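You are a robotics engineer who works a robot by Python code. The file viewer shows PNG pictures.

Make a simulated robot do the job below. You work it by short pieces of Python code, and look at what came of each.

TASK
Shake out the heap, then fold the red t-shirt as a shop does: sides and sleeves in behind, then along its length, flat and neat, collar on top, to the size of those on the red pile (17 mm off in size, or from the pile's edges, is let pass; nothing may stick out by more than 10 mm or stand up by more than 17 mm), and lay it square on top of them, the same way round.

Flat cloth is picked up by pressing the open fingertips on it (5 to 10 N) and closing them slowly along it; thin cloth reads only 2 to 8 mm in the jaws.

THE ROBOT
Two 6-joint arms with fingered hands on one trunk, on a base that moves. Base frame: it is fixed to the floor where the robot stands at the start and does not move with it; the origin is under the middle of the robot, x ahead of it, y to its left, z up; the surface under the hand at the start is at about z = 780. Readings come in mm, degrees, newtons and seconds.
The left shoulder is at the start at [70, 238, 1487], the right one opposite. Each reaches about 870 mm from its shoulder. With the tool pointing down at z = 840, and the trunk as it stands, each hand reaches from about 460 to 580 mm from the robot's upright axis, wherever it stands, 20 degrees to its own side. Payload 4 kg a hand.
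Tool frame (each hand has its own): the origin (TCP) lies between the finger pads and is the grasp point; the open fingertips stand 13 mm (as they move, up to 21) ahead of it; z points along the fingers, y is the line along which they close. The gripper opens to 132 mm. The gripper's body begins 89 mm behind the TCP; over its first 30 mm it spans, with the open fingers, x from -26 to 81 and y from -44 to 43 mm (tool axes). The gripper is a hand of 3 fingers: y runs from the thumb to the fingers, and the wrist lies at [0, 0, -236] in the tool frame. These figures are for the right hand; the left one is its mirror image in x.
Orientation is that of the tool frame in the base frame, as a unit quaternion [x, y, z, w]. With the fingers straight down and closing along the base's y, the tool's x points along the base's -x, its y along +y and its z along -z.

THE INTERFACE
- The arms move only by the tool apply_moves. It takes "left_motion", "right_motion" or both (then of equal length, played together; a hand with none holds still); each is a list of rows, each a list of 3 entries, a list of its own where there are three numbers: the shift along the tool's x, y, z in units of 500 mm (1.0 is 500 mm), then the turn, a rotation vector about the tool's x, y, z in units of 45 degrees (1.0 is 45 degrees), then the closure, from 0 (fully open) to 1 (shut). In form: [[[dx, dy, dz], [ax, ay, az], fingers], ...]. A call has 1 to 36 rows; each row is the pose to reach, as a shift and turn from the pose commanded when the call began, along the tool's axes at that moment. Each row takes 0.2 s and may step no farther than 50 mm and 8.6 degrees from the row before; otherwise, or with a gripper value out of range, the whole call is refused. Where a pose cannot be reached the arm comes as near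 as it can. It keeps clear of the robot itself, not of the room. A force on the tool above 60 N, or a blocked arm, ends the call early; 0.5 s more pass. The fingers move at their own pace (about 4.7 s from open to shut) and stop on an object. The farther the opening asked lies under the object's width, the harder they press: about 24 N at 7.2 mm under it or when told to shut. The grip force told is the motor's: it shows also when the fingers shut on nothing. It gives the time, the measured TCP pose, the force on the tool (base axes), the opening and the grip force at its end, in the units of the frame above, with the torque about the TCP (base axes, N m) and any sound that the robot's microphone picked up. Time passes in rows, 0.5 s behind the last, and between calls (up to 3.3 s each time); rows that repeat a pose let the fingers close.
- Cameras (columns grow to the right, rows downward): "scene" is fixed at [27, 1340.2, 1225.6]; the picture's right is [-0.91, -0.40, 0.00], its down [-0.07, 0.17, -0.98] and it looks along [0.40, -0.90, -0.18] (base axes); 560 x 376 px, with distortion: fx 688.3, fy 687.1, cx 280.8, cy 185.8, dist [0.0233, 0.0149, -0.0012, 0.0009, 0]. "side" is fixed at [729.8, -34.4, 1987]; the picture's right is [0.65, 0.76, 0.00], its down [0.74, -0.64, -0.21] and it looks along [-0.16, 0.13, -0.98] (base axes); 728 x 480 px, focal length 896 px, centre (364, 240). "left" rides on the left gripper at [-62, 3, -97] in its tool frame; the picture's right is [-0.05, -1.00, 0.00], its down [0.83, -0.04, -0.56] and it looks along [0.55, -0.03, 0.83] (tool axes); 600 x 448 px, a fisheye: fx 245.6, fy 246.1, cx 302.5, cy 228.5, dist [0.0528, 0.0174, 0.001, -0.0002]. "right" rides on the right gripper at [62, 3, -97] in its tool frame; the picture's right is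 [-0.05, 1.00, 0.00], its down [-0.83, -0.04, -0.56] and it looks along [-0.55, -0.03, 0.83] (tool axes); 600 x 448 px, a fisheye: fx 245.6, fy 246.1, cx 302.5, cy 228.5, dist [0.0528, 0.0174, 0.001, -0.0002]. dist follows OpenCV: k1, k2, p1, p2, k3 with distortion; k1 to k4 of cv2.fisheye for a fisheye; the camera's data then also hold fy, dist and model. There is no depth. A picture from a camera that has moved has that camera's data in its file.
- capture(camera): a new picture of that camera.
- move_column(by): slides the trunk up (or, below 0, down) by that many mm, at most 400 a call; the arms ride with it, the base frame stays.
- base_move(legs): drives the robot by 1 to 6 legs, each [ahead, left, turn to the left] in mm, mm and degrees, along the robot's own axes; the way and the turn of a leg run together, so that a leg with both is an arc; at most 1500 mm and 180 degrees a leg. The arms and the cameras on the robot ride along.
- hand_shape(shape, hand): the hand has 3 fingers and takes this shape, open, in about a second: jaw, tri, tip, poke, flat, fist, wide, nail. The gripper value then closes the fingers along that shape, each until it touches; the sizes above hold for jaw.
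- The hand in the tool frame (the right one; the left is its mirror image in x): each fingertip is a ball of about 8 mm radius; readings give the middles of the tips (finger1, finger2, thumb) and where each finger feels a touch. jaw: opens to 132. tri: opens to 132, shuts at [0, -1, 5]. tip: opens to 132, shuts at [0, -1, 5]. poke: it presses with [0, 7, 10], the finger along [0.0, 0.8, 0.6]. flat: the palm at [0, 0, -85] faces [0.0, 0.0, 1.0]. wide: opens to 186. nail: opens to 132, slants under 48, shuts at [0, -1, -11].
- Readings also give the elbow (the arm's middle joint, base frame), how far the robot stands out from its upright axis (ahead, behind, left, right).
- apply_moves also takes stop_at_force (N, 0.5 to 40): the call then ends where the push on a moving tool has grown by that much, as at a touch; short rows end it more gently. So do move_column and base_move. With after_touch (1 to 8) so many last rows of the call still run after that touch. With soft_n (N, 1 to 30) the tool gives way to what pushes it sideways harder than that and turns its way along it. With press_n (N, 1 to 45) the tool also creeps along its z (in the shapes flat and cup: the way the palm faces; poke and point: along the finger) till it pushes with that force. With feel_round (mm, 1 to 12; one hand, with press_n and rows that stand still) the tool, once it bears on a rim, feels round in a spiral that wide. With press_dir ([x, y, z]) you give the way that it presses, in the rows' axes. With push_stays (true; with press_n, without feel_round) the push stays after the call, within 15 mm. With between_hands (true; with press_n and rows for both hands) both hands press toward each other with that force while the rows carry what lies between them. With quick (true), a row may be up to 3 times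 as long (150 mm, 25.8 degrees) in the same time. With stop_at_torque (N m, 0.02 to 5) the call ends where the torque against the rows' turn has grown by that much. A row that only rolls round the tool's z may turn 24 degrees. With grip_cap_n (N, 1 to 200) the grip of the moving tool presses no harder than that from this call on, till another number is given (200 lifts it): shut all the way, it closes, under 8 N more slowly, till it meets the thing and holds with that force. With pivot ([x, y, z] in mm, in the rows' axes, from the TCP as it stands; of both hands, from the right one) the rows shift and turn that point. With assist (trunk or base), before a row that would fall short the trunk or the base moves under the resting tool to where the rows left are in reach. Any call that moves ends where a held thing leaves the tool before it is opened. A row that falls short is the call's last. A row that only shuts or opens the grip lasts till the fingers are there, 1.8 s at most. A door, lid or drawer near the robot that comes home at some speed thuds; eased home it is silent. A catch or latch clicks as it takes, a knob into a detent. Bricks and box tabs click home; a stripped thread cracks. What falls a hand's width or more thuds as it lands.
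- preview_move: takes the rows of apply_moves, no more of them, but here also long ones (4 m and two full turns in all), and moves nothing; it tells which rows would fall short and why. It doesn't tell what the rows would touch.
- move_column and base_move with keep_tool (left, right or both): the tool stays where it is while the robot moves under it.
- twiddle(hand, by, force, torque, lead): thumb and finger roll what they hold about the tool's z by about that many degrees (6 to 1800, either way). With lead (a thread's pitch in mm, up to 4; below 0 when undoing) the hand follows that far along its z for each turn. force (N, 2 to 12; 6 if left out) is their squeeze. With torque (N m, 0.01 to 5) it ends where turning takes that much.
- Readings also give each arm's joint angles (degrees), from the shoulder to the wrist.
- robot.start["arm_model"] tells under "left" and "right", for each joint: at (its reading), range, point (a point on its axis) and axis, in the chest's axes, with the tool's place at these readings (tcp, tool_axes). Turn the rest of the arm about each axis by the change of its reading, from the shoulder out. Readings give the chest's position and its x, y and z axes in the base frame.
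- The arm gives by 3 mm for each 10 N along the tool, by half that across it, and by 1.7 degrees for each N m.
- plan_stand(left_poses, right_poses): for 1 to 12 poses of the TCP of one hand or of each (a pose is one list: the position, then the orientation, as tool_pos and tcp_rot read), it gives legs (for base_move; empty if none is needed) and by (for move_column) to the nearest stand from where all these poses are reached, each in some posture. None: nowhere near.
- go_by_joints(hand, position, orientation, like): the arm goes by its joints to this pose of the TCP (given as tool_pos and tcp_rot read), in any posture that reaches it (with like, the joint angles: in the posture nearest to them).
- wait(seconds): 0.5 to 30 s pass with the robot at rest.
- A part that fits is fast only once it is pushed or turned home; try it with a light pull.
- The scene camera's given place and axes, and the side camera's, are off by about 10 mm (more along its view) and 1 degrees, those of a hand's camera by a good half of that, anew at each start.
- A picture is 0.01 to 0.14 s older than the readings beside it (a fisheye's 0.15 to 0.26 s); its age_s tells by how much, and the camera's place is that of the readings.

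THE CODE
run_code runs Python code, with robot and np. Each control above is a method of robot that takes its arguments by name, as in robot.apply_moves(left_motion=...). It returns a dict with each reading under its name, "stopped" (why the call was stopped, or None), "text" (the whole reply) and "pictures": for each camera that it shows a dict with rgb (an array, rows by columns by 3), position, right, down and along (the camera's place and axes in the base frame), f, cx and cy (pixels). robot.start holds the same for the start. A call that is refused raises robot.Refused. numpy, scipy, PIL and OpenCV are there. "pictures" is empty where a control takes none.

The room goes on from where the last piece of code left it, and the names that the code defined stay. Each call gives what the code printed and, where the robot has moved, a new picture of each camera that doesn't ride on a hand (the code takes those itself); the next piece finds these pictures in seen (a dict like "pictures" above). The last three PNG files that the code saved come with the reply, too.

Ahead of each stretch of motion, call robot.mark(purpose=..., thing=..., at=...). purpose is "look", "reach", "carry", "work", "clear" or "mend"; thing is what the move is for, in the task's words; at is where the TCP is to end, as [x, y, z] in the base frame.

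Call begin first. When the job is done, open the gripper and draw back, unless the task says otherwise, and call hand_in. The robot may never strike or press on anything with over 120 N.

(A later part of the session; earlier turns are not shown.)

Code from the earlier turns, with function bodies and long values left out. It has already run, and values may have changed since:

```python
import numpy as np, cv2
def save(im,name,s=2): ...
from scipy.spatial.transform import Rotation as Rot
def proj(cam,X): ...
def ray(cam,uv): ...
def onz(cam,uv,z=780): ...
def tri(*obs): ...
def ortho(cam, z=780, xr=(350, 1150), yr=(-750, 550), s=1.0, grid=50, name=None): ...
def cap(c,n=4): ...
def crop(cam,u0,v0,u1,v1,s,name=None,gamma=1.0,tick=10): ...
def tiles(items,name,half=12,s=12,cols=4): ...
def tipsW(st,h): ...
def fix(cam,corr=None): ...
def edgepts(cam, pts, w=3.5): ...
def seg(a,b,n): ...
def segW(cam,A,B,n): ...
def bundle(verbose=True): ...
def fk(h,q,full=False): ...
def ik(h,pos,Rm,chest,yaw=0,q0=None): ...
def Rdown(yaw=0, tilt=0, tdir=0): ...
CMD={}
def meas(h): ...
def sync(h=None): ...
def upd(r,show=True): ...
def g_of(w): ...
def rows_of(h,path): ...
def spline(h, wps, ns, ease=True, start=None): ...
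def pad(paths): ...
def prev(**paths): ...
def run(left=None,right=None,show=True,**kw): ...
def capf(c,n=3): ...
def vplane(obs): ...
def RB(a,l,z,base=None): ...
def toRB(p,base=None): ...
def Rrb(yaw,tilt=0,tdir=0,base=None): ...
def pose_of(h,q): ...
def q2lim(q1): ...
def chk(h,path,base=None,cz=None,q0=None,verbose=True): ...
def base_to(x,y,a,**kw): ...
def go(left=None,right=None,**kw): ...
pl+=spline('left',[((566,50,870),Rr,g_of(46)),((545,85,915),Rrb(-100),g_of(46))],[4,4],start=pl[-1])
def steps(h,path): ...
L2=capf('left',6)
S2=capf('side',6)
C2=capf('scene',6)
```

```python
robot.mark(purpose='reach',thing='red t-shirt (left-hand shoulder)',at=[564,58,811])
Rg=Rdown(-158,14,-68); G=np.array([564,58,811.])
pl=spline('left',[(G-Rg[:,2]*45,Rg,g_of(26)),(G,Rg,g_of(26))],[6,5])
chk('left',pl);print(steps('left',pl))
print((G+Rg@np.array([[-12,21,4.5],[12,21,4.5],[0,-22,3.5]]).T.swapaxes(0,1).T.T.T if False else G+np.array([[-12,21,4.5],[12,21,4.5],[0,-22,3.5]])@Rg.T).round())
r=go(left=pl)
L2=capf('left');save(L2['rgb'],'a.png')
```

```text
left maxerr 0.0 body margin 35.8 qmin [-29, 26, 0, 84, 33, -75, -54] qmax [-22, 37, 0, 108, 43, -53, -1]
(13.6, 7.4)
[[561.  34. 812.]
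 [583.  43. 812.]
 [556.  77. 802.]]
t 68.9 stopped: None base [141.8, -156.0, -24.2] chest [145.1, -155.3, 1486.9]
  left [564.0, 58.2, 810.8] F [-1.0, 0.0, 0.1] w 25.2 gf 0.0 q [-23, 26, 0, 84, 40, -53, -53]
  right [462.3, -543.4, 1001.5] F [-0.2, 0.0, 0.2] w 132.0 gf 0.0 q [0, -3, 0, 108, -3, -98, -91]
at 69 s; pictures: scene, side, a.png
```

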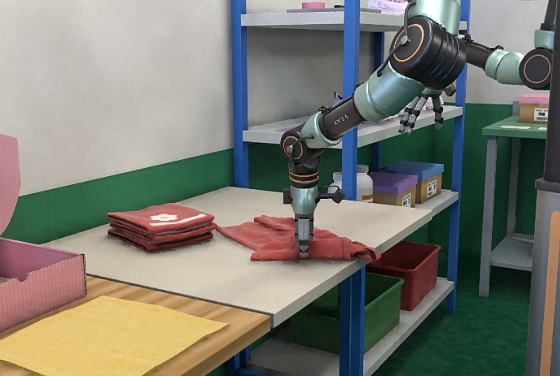

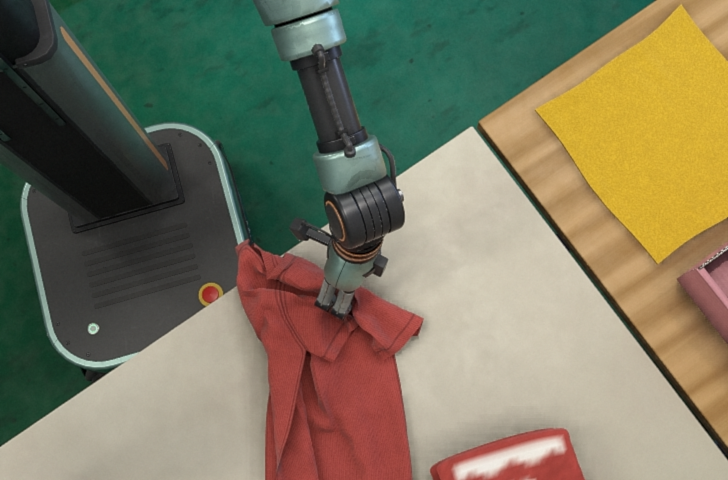

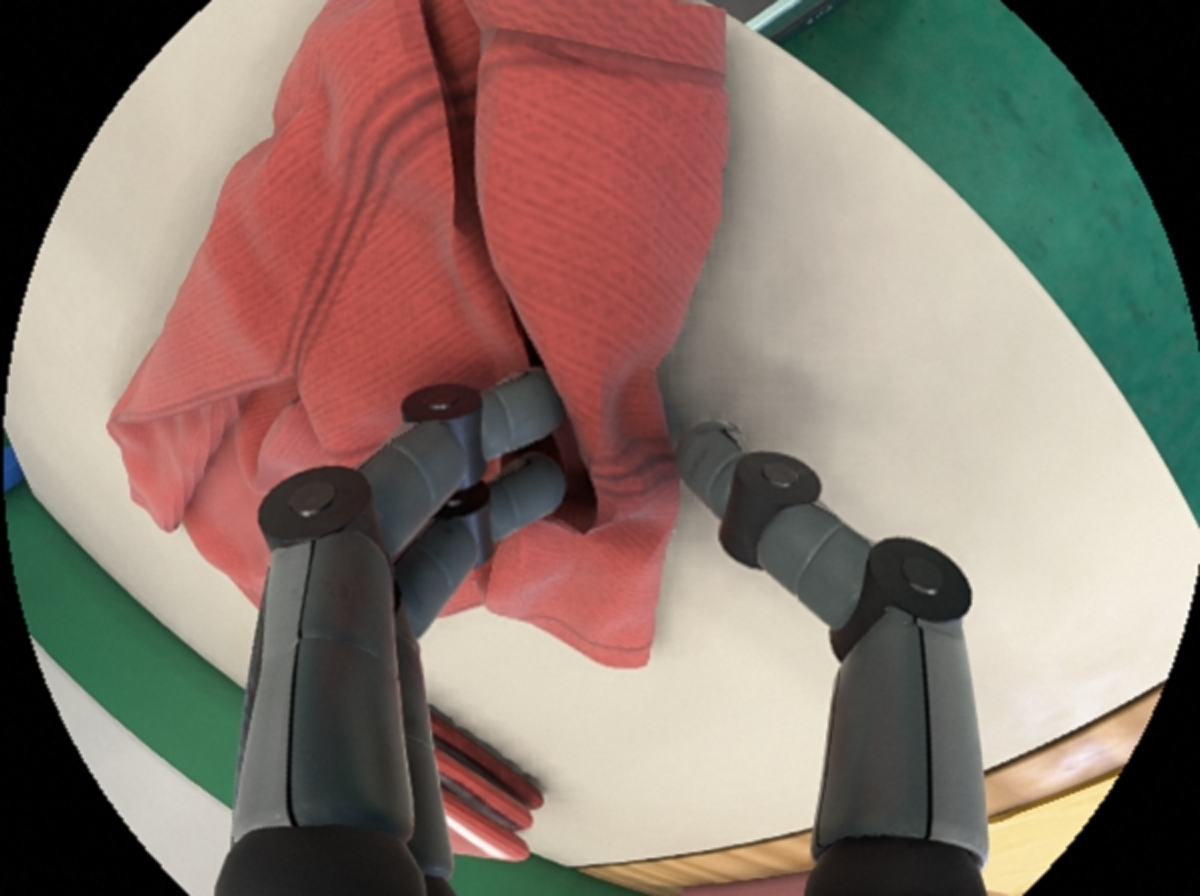

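```python
o=np.array([-.37,.93,0])
pl=[(G+o*d+[0,0,z],Rg,g_of(w)) for d,z,w in [(4,2,26),(7,2,20),(8,1,14),(8,1,8),(8,1,0),(8,1,0)]]
r=go(left=pl)
L2=capf('left');save(L2['rgb'],'a.png')
robot.mark(purpose='work',thing='red t-shirt (lift by one shoulder)',at=RB(600,130,1200).tolist())
pl=spline('left',[((565,75,880),Rdown(-150,14,-68),1),((585,45,960),Rrb(-115,18,-40),1)],[4,4])
chk('left',pl)
r=go(left=pl)
L2=capf('left');save(L2['rgb'],'b.png');C2=capf('scene');crop(C2,190,110,400,280,6,'c.png',gamma=.8)
```

```text
t 71.6 stopped: None base [141.8, -156.0, -24.2] chest [145.3, -155.1, 1486.9]
  left [560.3, 64.9, 811.9] F [-0.7, 0.4, 0.0] w 5.5 gf 23.5 q [-24, 27, 0, 85, 41, -53, -53]
  right [462.6, -543.4, 1001.3] F [-0.4, -0.1, 0.1] w 132.0 gf 0.1 q [0, -3, 0, 108, -3, -98, -91]
left maxerr 0.0 body margin 37.7 qmin [-34, 28, 0, 85, 42, -56, -53] qmax [-24, 51, 0, 113, 51, -53, -10]
t 73.5 stopped: None base [141.8, -156.0, -24.2] chest [145.7, -155.0, 1486.9]
  left [584.5, 45.4, 960.2] F [-1.1, 0.7, -0.4] w 5.5 gf 23.8 q [-35, 51, 0, 114, 50, -55, -9]
  right [462.7, -543.3, 1001.4] F [-0.3, -0.1, 0.0] w 132.0 gf 0.0 q [0, -3, 0, 108, -3, -98, -91]
at 76 s; pictures: scene, side, a.png, b.png, c.png
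```

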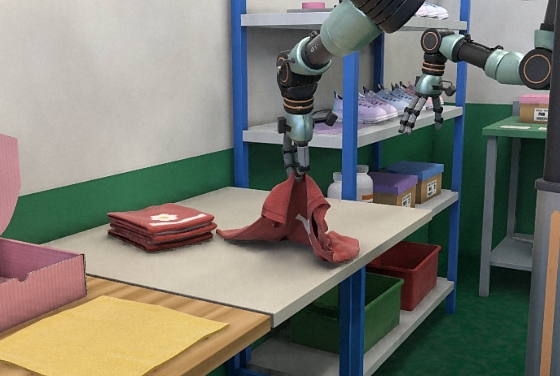

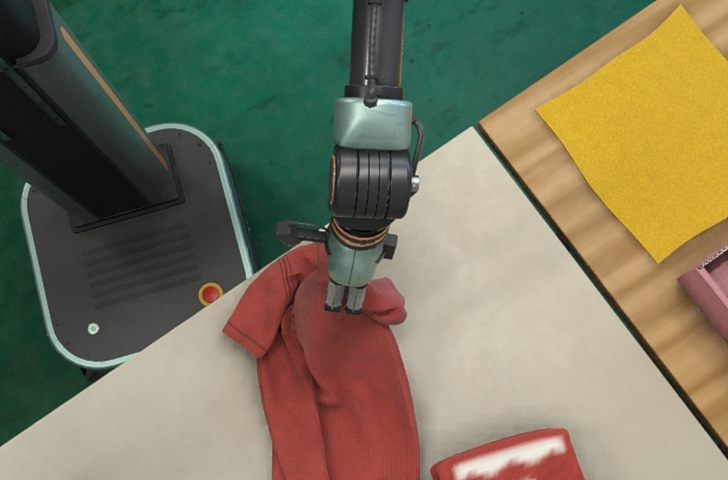

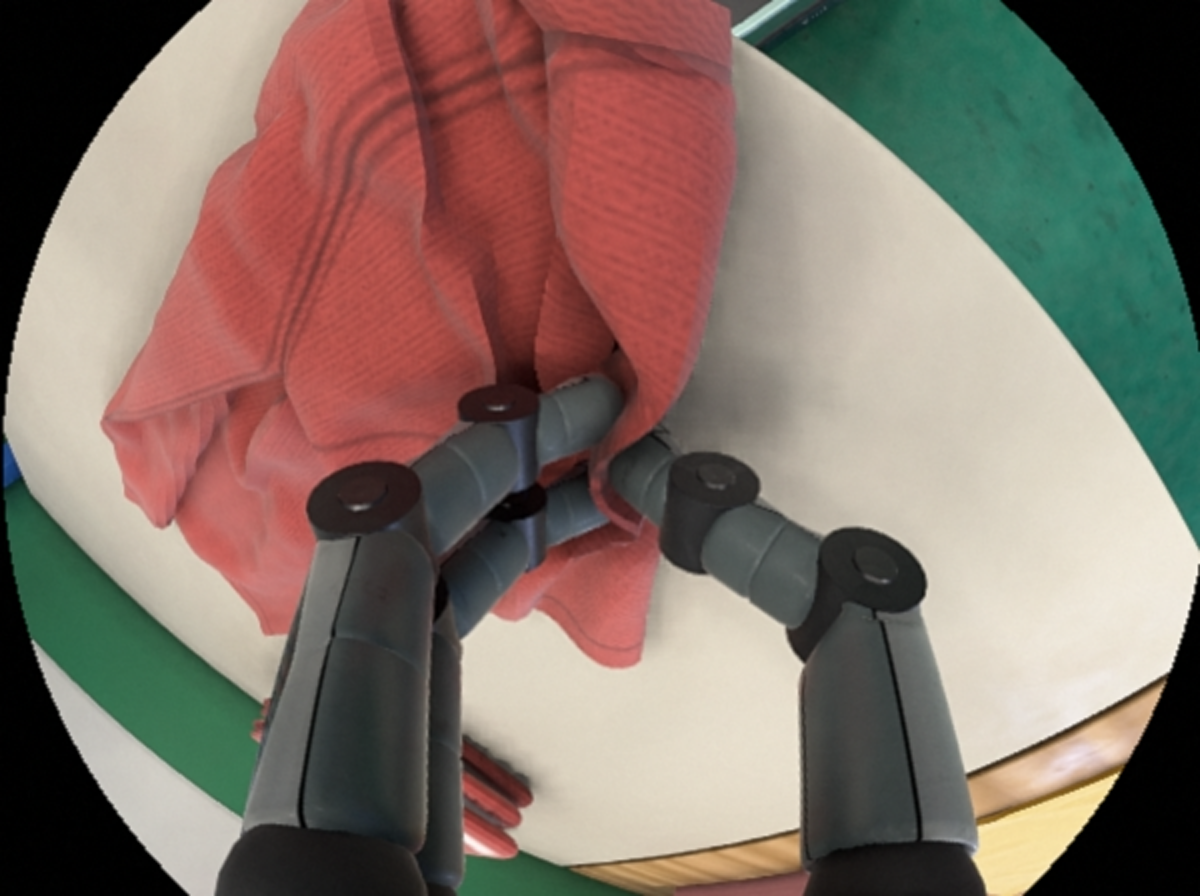

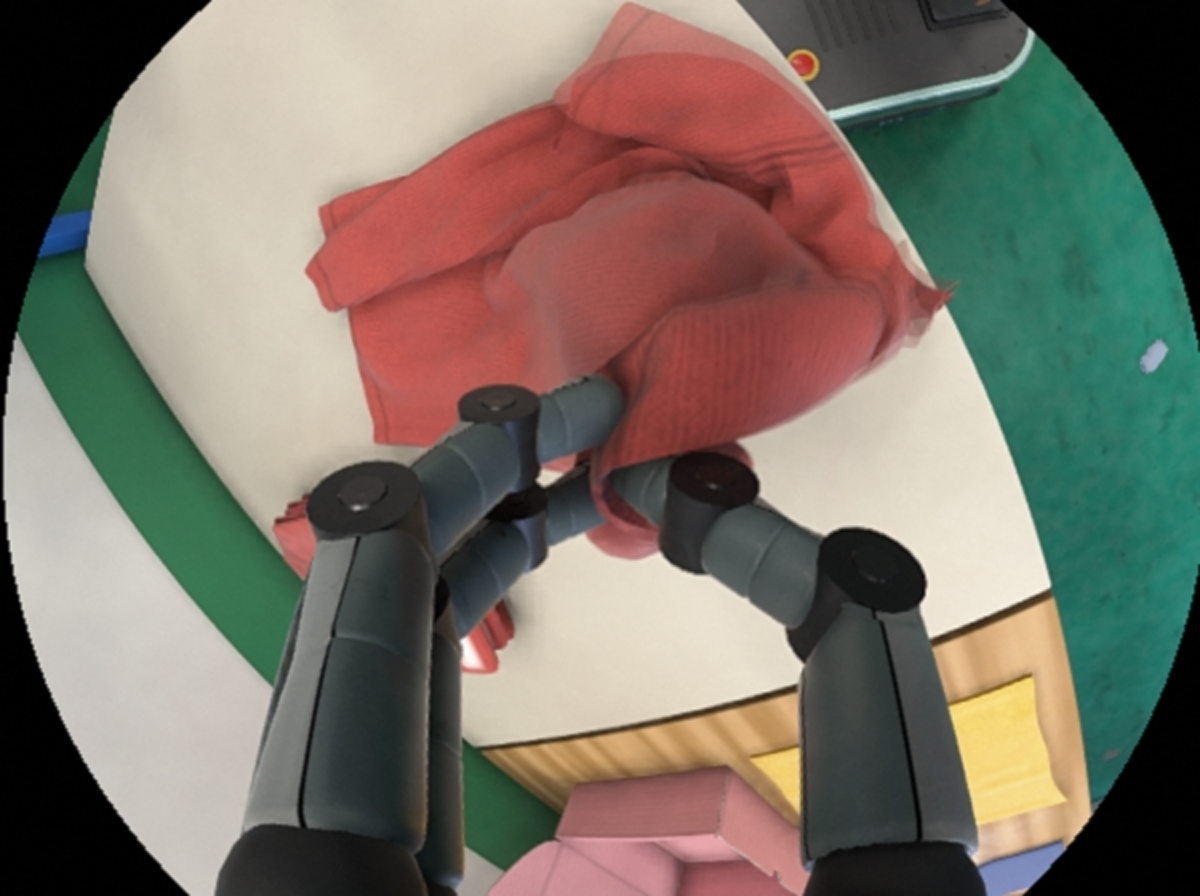

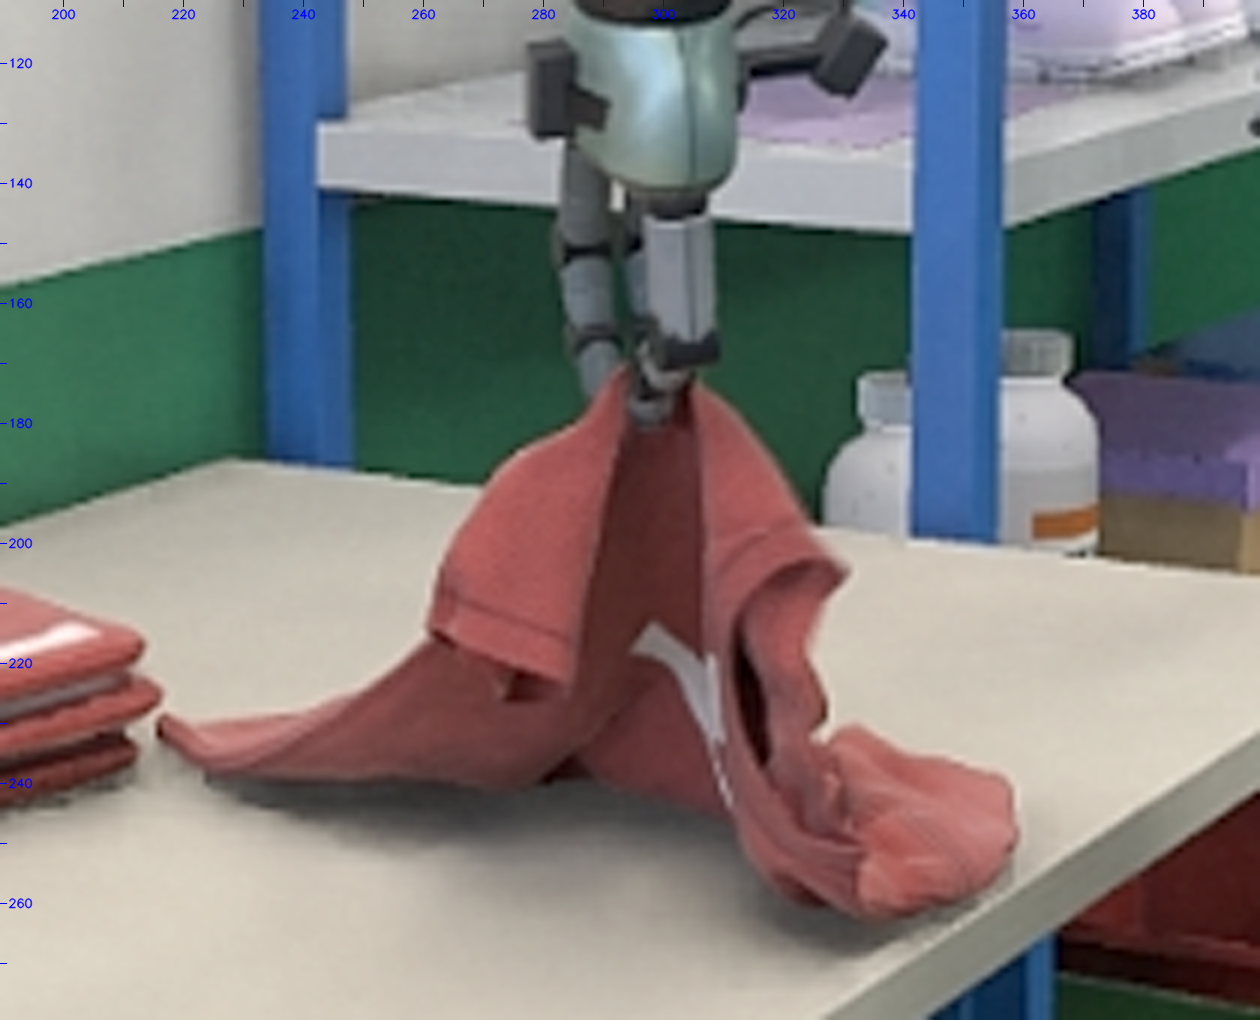

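```python
pl=spline('left',[(RB(470,290,1075),Rrb(-95,30,-35),1),(RB(560,170,1165),Rrb(-80,42,-35),1),(RB(580,75,1195),Rrb(-70,50,-42),1)],[5,5,6])
Rr=Rrb(-90,65,75)
pr=spline('right',[(RB(520,-120,1010),Rr,g_of(70))],[16])
chk('left',pl);chk('right',pr);prev(left=pl,right=pr)
```

```text
left maxerr 0.0 body margin -0.8 qmin [-33, -10, 0, 112, 22, -89, -9] qmax [15, 51, 0, 116, 52, -56, 25]
right maxerr 0.0 body margin 6.8 qmin [1, -3, 0, 71, -2, -103, -89] qmax [14, 12, 0, 107, 77, -76, -18]
left 16 max step (48.5, 5.3)
right 16 max step (8.8, 7.9)
left hand would fall short: row 15, 16 (row 15: the arm would meet the robot's body; short by 7.0 mm and 1.0 degrees; the last pose is in reach with the trunk moved by -150.0 mm; with assist the robot looks for a place from which the rows are in reach)
left fingertips at the last pose, as now bent (base frame): [[708.0, -335.0, 1204.0], [711.0, -318.0, 1188.0], [697.0, -326.0, 1194.0]]
right fingertips at the last pose, as now bent (base frame): [[631.0, -508.0, 1036.0], [630.0, -520.0, 1015.0], [508.0, -436.0, 991.0]]
at 76 s; pictures: scene, side
```

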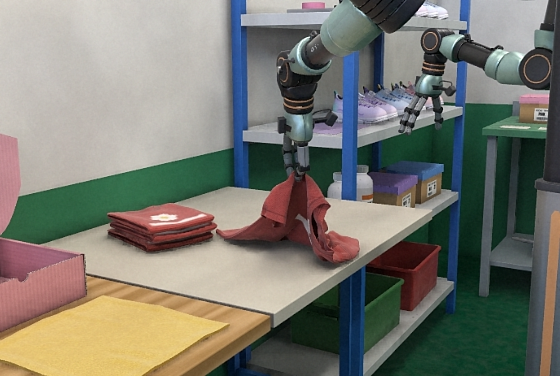

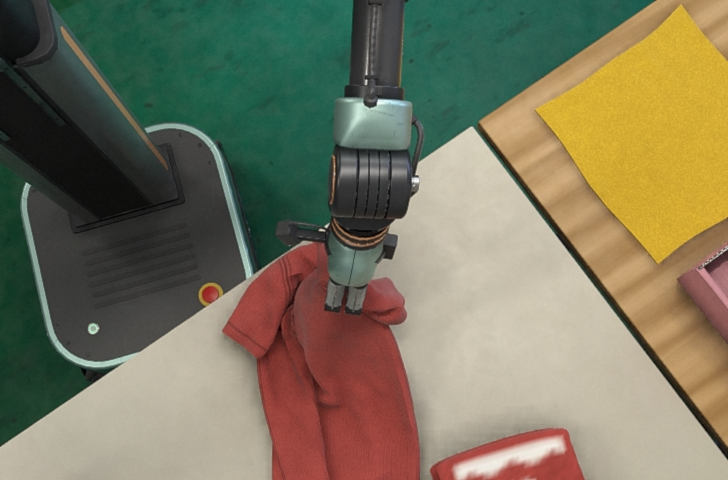

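```python
base_to(209,-5,-24,keep_tool='left')
print(toRB(CMD['left'][0]))
pl=spline('left',[(RB(450,185,1060),Rrb(-97,30,-32),1),(RB(545,145,1150),Rrb(-82,42,-35),1),(RB(585,75,1195),Rrb(-70,50,-48),1)],[5,5,6])
Rr=Rrb(-90,65,75)
pr=spline('right',[(RB(530,-110,1010),Rr,g_of(70))],[16])
chk('left',pl);chk('right',pr);prev(left=pl,right=pr)
```

```text
t 79.7 stopped: None base [212.6, -6.3, -23.8] chest [212.0, -5.5, 1486.9]
  left [584.3, 44.3, 960.3] F [-0.7, 0.4, -0.2] w 5.5 gf 23.6 q [-28, 2, 0, 122, 13, -81, -25]
  right [530.7, -392.3, 1001.1] F [-0.3, -0.1, 0.1] w 132.0 gf 0.0 q [0, -3, 0, 108, -3, -98, -91]
[319.67111654 196.29474585]
left maxerr 0.0 body margin 3.5 qmin [-27, -6, 0, 109, 14, -90, -23] qmax [16, 5, 0, 123, 29, -81, 29]
right maxerr 0.0 body margin 7.1 qmin [0, -2, 0, 68, -1, -103, -89] qmax [15, 11, 0, 107, 76, -76, -18]
left 16 max step (39.1, 4.9)
right 16 max step (10.1, 7.9)
every row is in reach
left fingertips at the last pose, as now bent (base frame): [[785.0, -183.0, 1203.0], [787.0, -166.0, 1186.0], [774.0, -173.0, 1193.0]]
right fingertips at the last pose, as now bent (base frame): [[717.0, -349.0, 1036.0], [716.0, -361.0, 1015.0], [594.0, -278.0, 991.0]]
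at 80 s; pictures: scene, side
```

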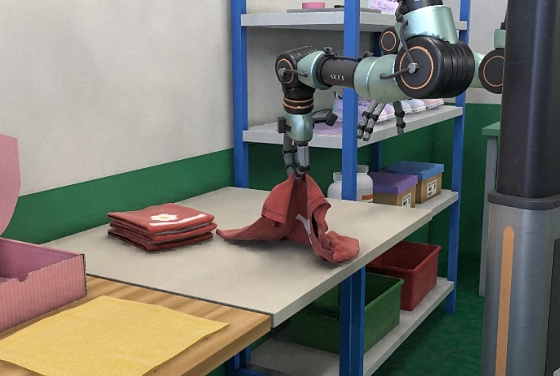

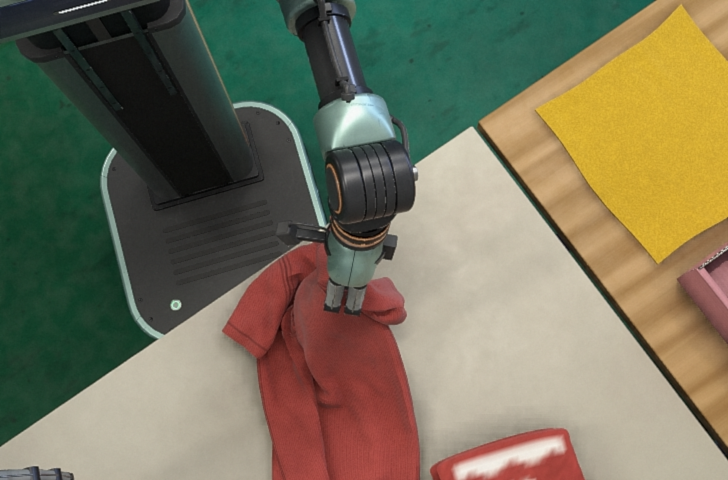

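```python
robot.mark(purpose='work',thing='red t-shirt (lift by one shoulder)',at=RB(585,75,1195).tolist())
r=go(left=pl,right=pr)
C2=capf('scene',5);R2=capf('right');L2=capf('left');S2=capf('side')
save(R2['rgb'],'a.png');save(L2['rgb'],'b.png');crop(C2,190,30,370,250,5,'c.png',gamma=.8)
```

```text
t 84.2 stopped: None base [212.5, -6.4, -23.7] chest [213.7, -6.2, 1486.9]
  left [778.2, -172.7, 1195.2] F [-1.6, 0.3, -1.0] w 5.3 gf 24.4 q [16, -6, 0, 109, 29, -88, 29]
  right [652.7, -320.5, 1010.0] F [-1.8, 0.3, 0.1] w 70.1 gf 0.1 q [13, 10, 0, 69, 76, -76, -18]
at 85 s; pictures: scene, side, a.png, b.png, c.png
```

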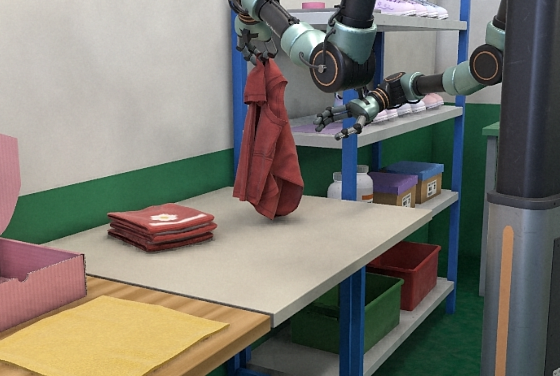

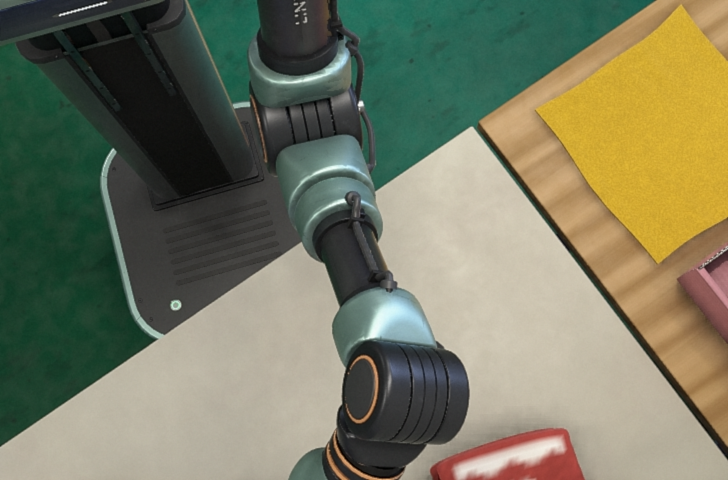

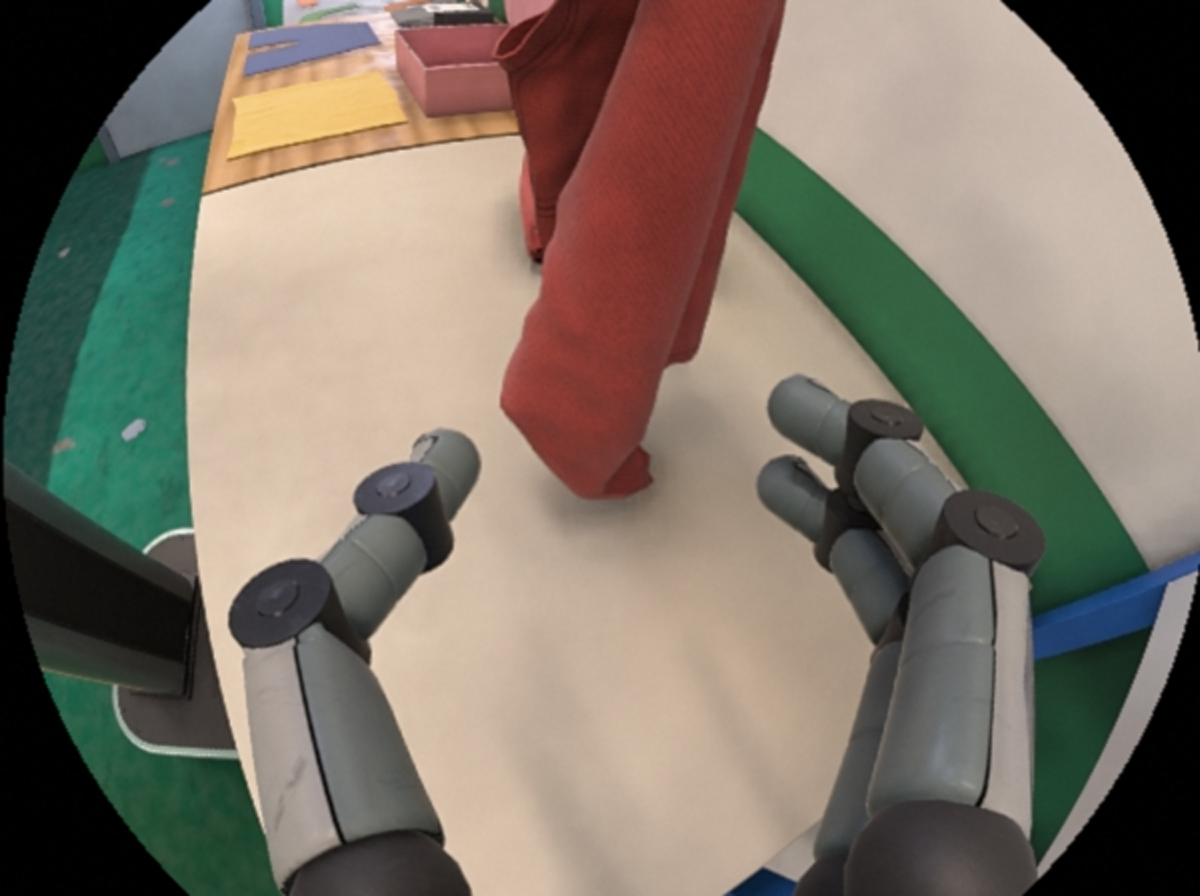

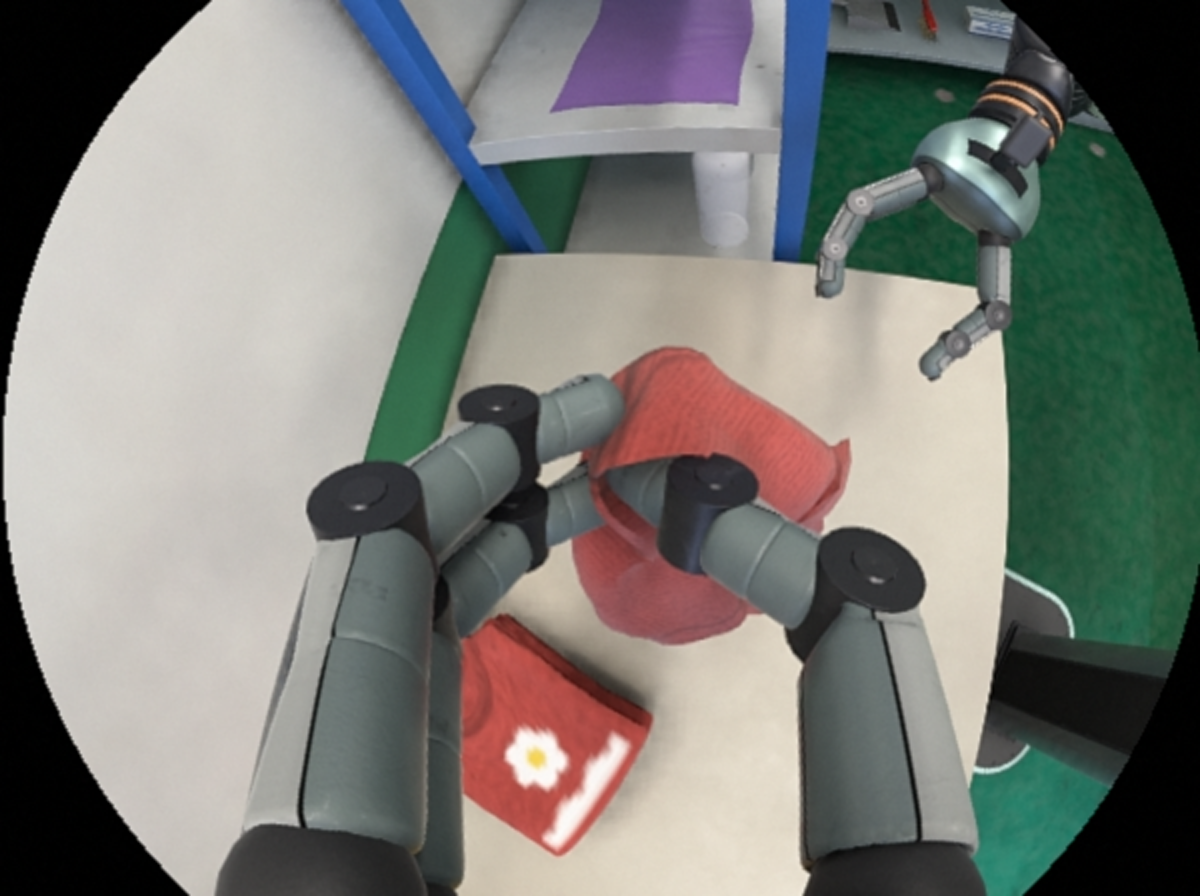

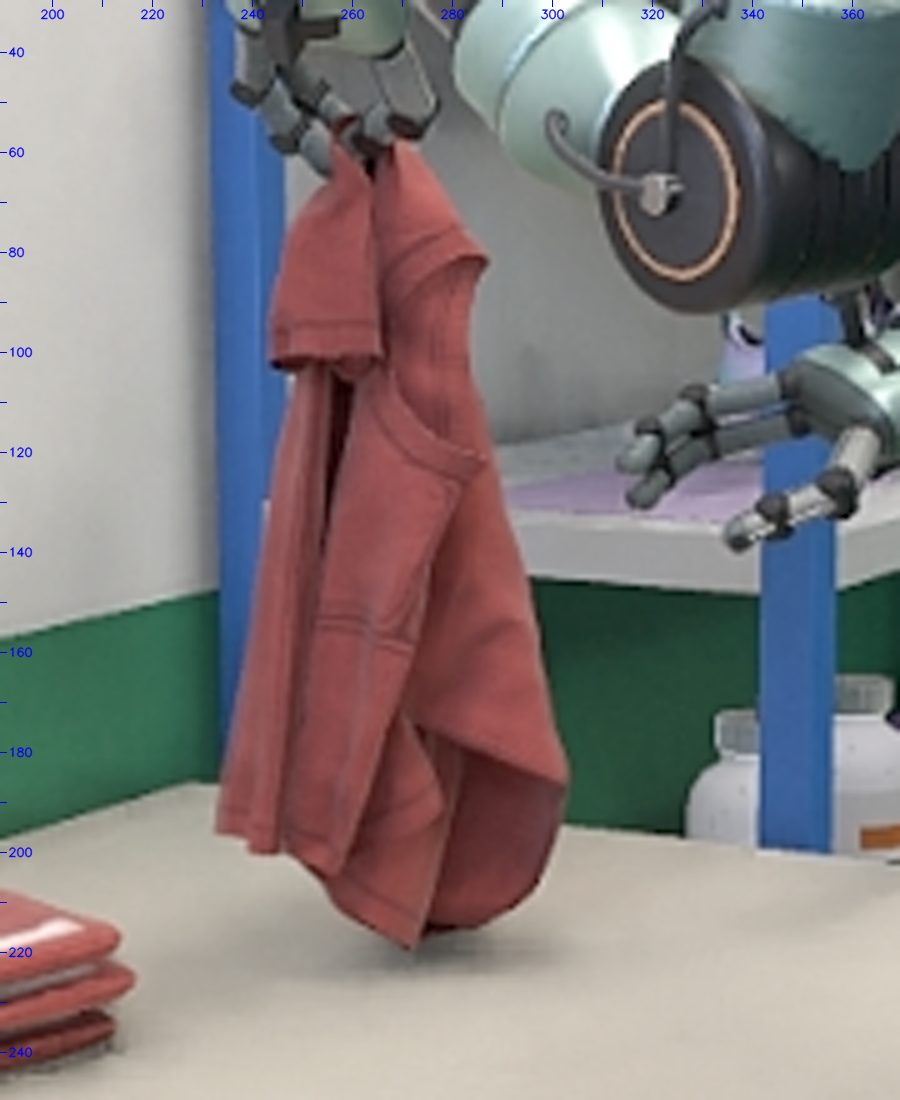

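```python
C2=capf('scene',6);R2=capf('right',5);L2=capf('left',4)
crop(R2,220,0,400,260,4,'a.png',gamma=.65);crop(C2,225,70,315,225,7,'b.png',gamma=.7);crop(L2,270,160,440,330,5,'c.png',gamma=.8)
for nm,obs in {
 'shoulder end':[(C2,(272,158)),(R2,(270,108))],
 'neck2':[(C2,(286,121)),(R2,(248,27))],
 'neck1':[(C2,(287,82)),(L2,(424,220))],
 'sleeve tip':[(C2,(258,205)),(R2,(268,130))],
 'bulge':[(C2,(303,186)),(R2,(251,200))],
 'bottom':[(C2,(272,219)),(R2,(326,240))],
 }.items():
    X,e=tri(*obs);print(nm,X.round(1),e,toRB(X).round())
```

```text
shoulder end [ 729.4 -148.3  955.1] [4.3 4.3] [530.  78.]
neck2 [ 695.2 -152.  1046.9] [2.9 2.9] [501.  61.]
neck1 [ 713.1 -195.5 1139.2] [0.1 0.1] [534.  28.]
sleeve tip [753.9 -92.4 859.3] [12.3 12.3] [530. 139.]
bulge [ 676.1 -209.6  881.5] [0.1 0.1] [506.   0.]
bottom [ 784.8 -259.2  772.8] [1.3 1.3] [626.  -1.]
at 85 s; pictures: a.png, b.png, c.png
```

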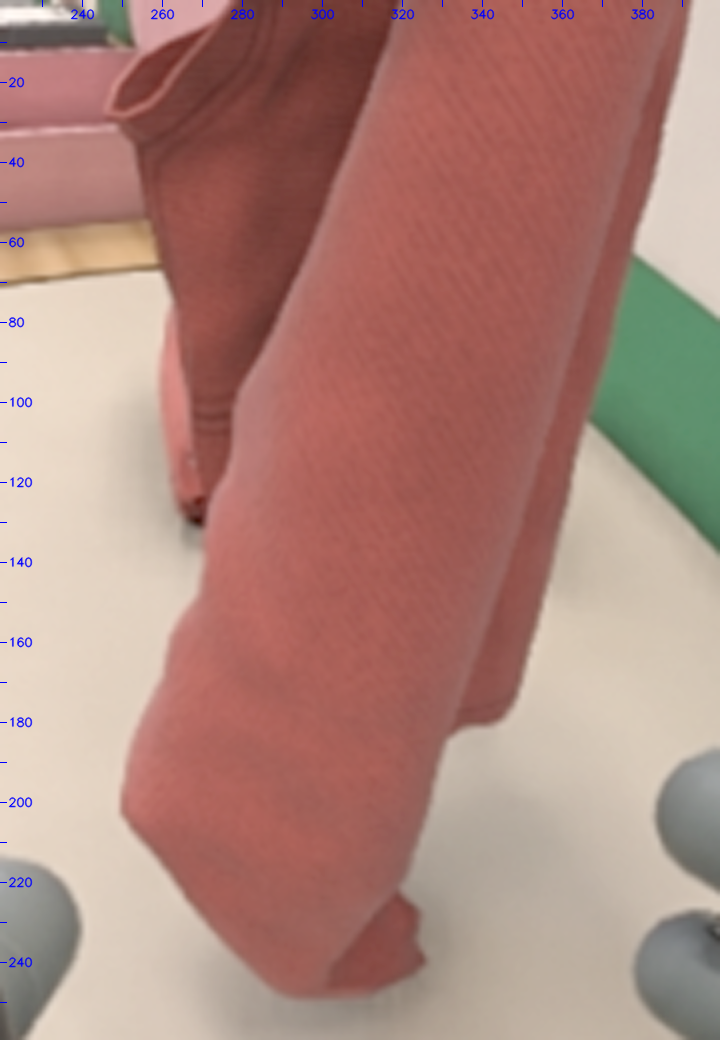

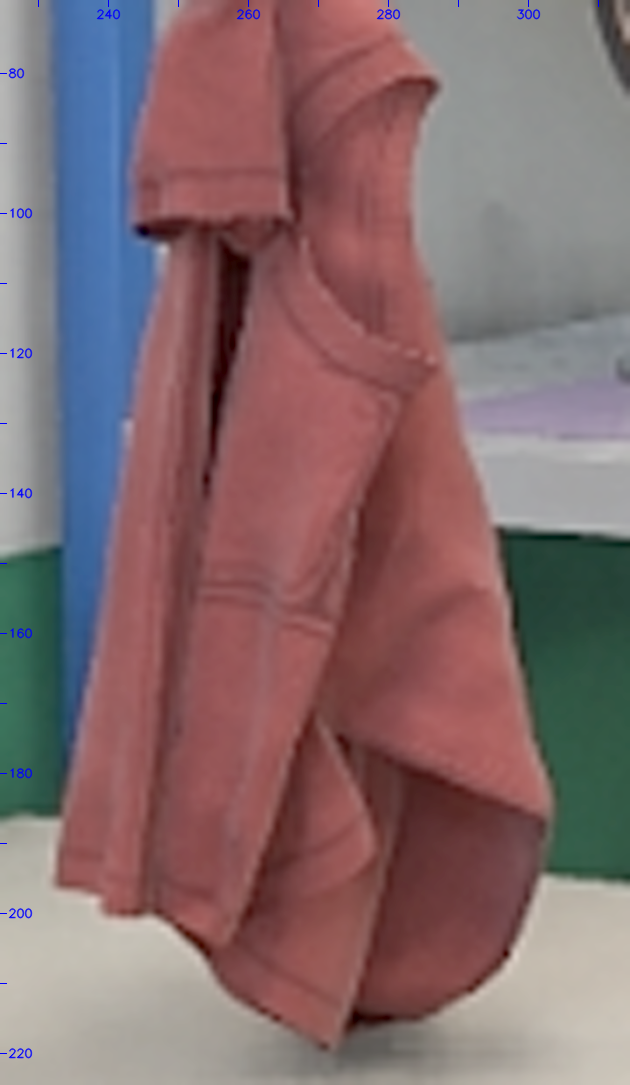

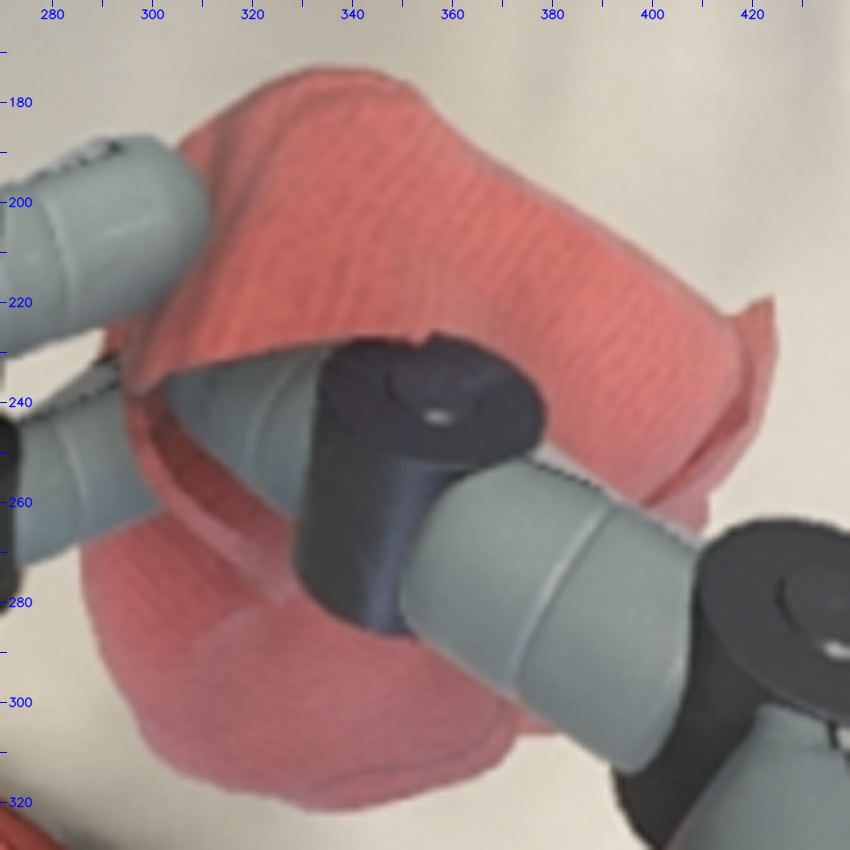

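```python
robot.mark(purpose='reach',thing='red t-shirt (other shoulder)',at=RB(540,55,960).tolist())
pl=spline('left',[(RB(590,68,1195),Rrb(-42,50,-50),1)],[8])
def Rside(head,tilt): return Rrb(head-180,tilt,head)   # pointing to robot heading 'head', camera on top
Rr=Rside(58,78); print(Rr.round(2))
pr=spline('right',[(RB(490,-22,985),Rr,g_of(56))],[8])
chk('left',pl);chk('right',pr);prev(left=pl,right=pr)
```

```text
[[ 0.17  0.56  0.81]
 [ 0.12 -0.83  0.55]
 [ 0.98  0.   -0.21]]
left maxerr 0.0 body margin 3.4 qmin [16, -7, 0, 106, 29, -89, 30] qmax [18, -7, 0, 108, 30, -88, 57]
right maxerr 0.0 body margin 6.9 qmin [-4, -3, 0, 69, 76, -75, -18] qmax [12, 10, 0, 74, 86, -55, -14]
left 8 max step (1.3, 4.8)
right 8 max step (16.7, 4.8)
every row is in reach
left fingertips at the last pose, as now bent (base frame): [[792.0, -187.0, 1201.0], [783.0, -173.0, 1184.0], [776.0, -182.0, 1195.0]]
right fingertips at the last pose, as now bent (base frame): [[682.0, -253.0, 996.0], [678.0, -256.0, 972.0], [631.0, -184.0, 984.0]]
at 85 s; pictures: scene, side
```

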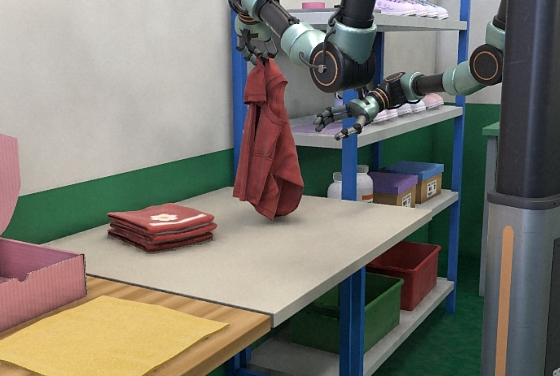

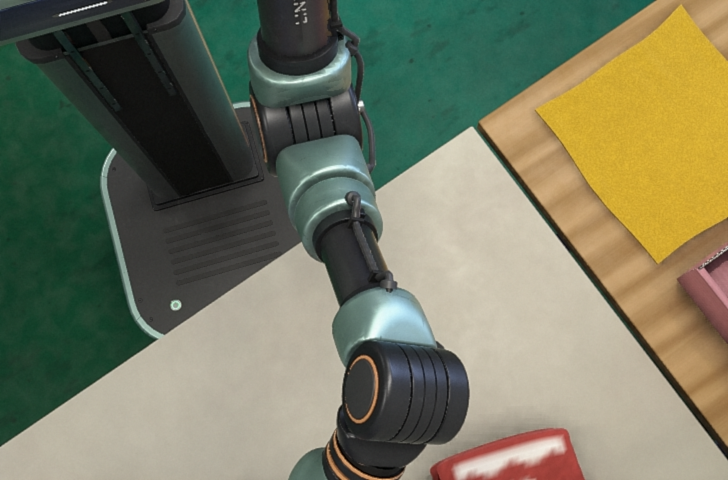

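```python
r=go(left=pl,right=pr)
C3=capf('scene',6);R3=capf('right',5)
save(R3['rgb'],'a.png');crop(C3,225,70,345,225,7,'b.png',gamma=.7);crop(R3,200,0,400,260,4,'c.png',gamma=.65)
```

```text
t 86.9 stopped: None base [212.6, -6.4, -23.7] chest [213.7, -6.0, 1486.9]
  left [780.1, -180.0, 1195.5] F [-1.6, 0.5, -0.7] w 5.0 gf 24.0 q [18, -6, 0, 107, 30, -89, 58]
  right [652.4, -223.4, 985.2] F [-2.0, 0.2, 0.4] w 55.7 gf 0.1 q [-4, -3, 0, 75, 85, -56, -15]
at 88 s; pictures: scene, side, a.png, b.png, c.png
```

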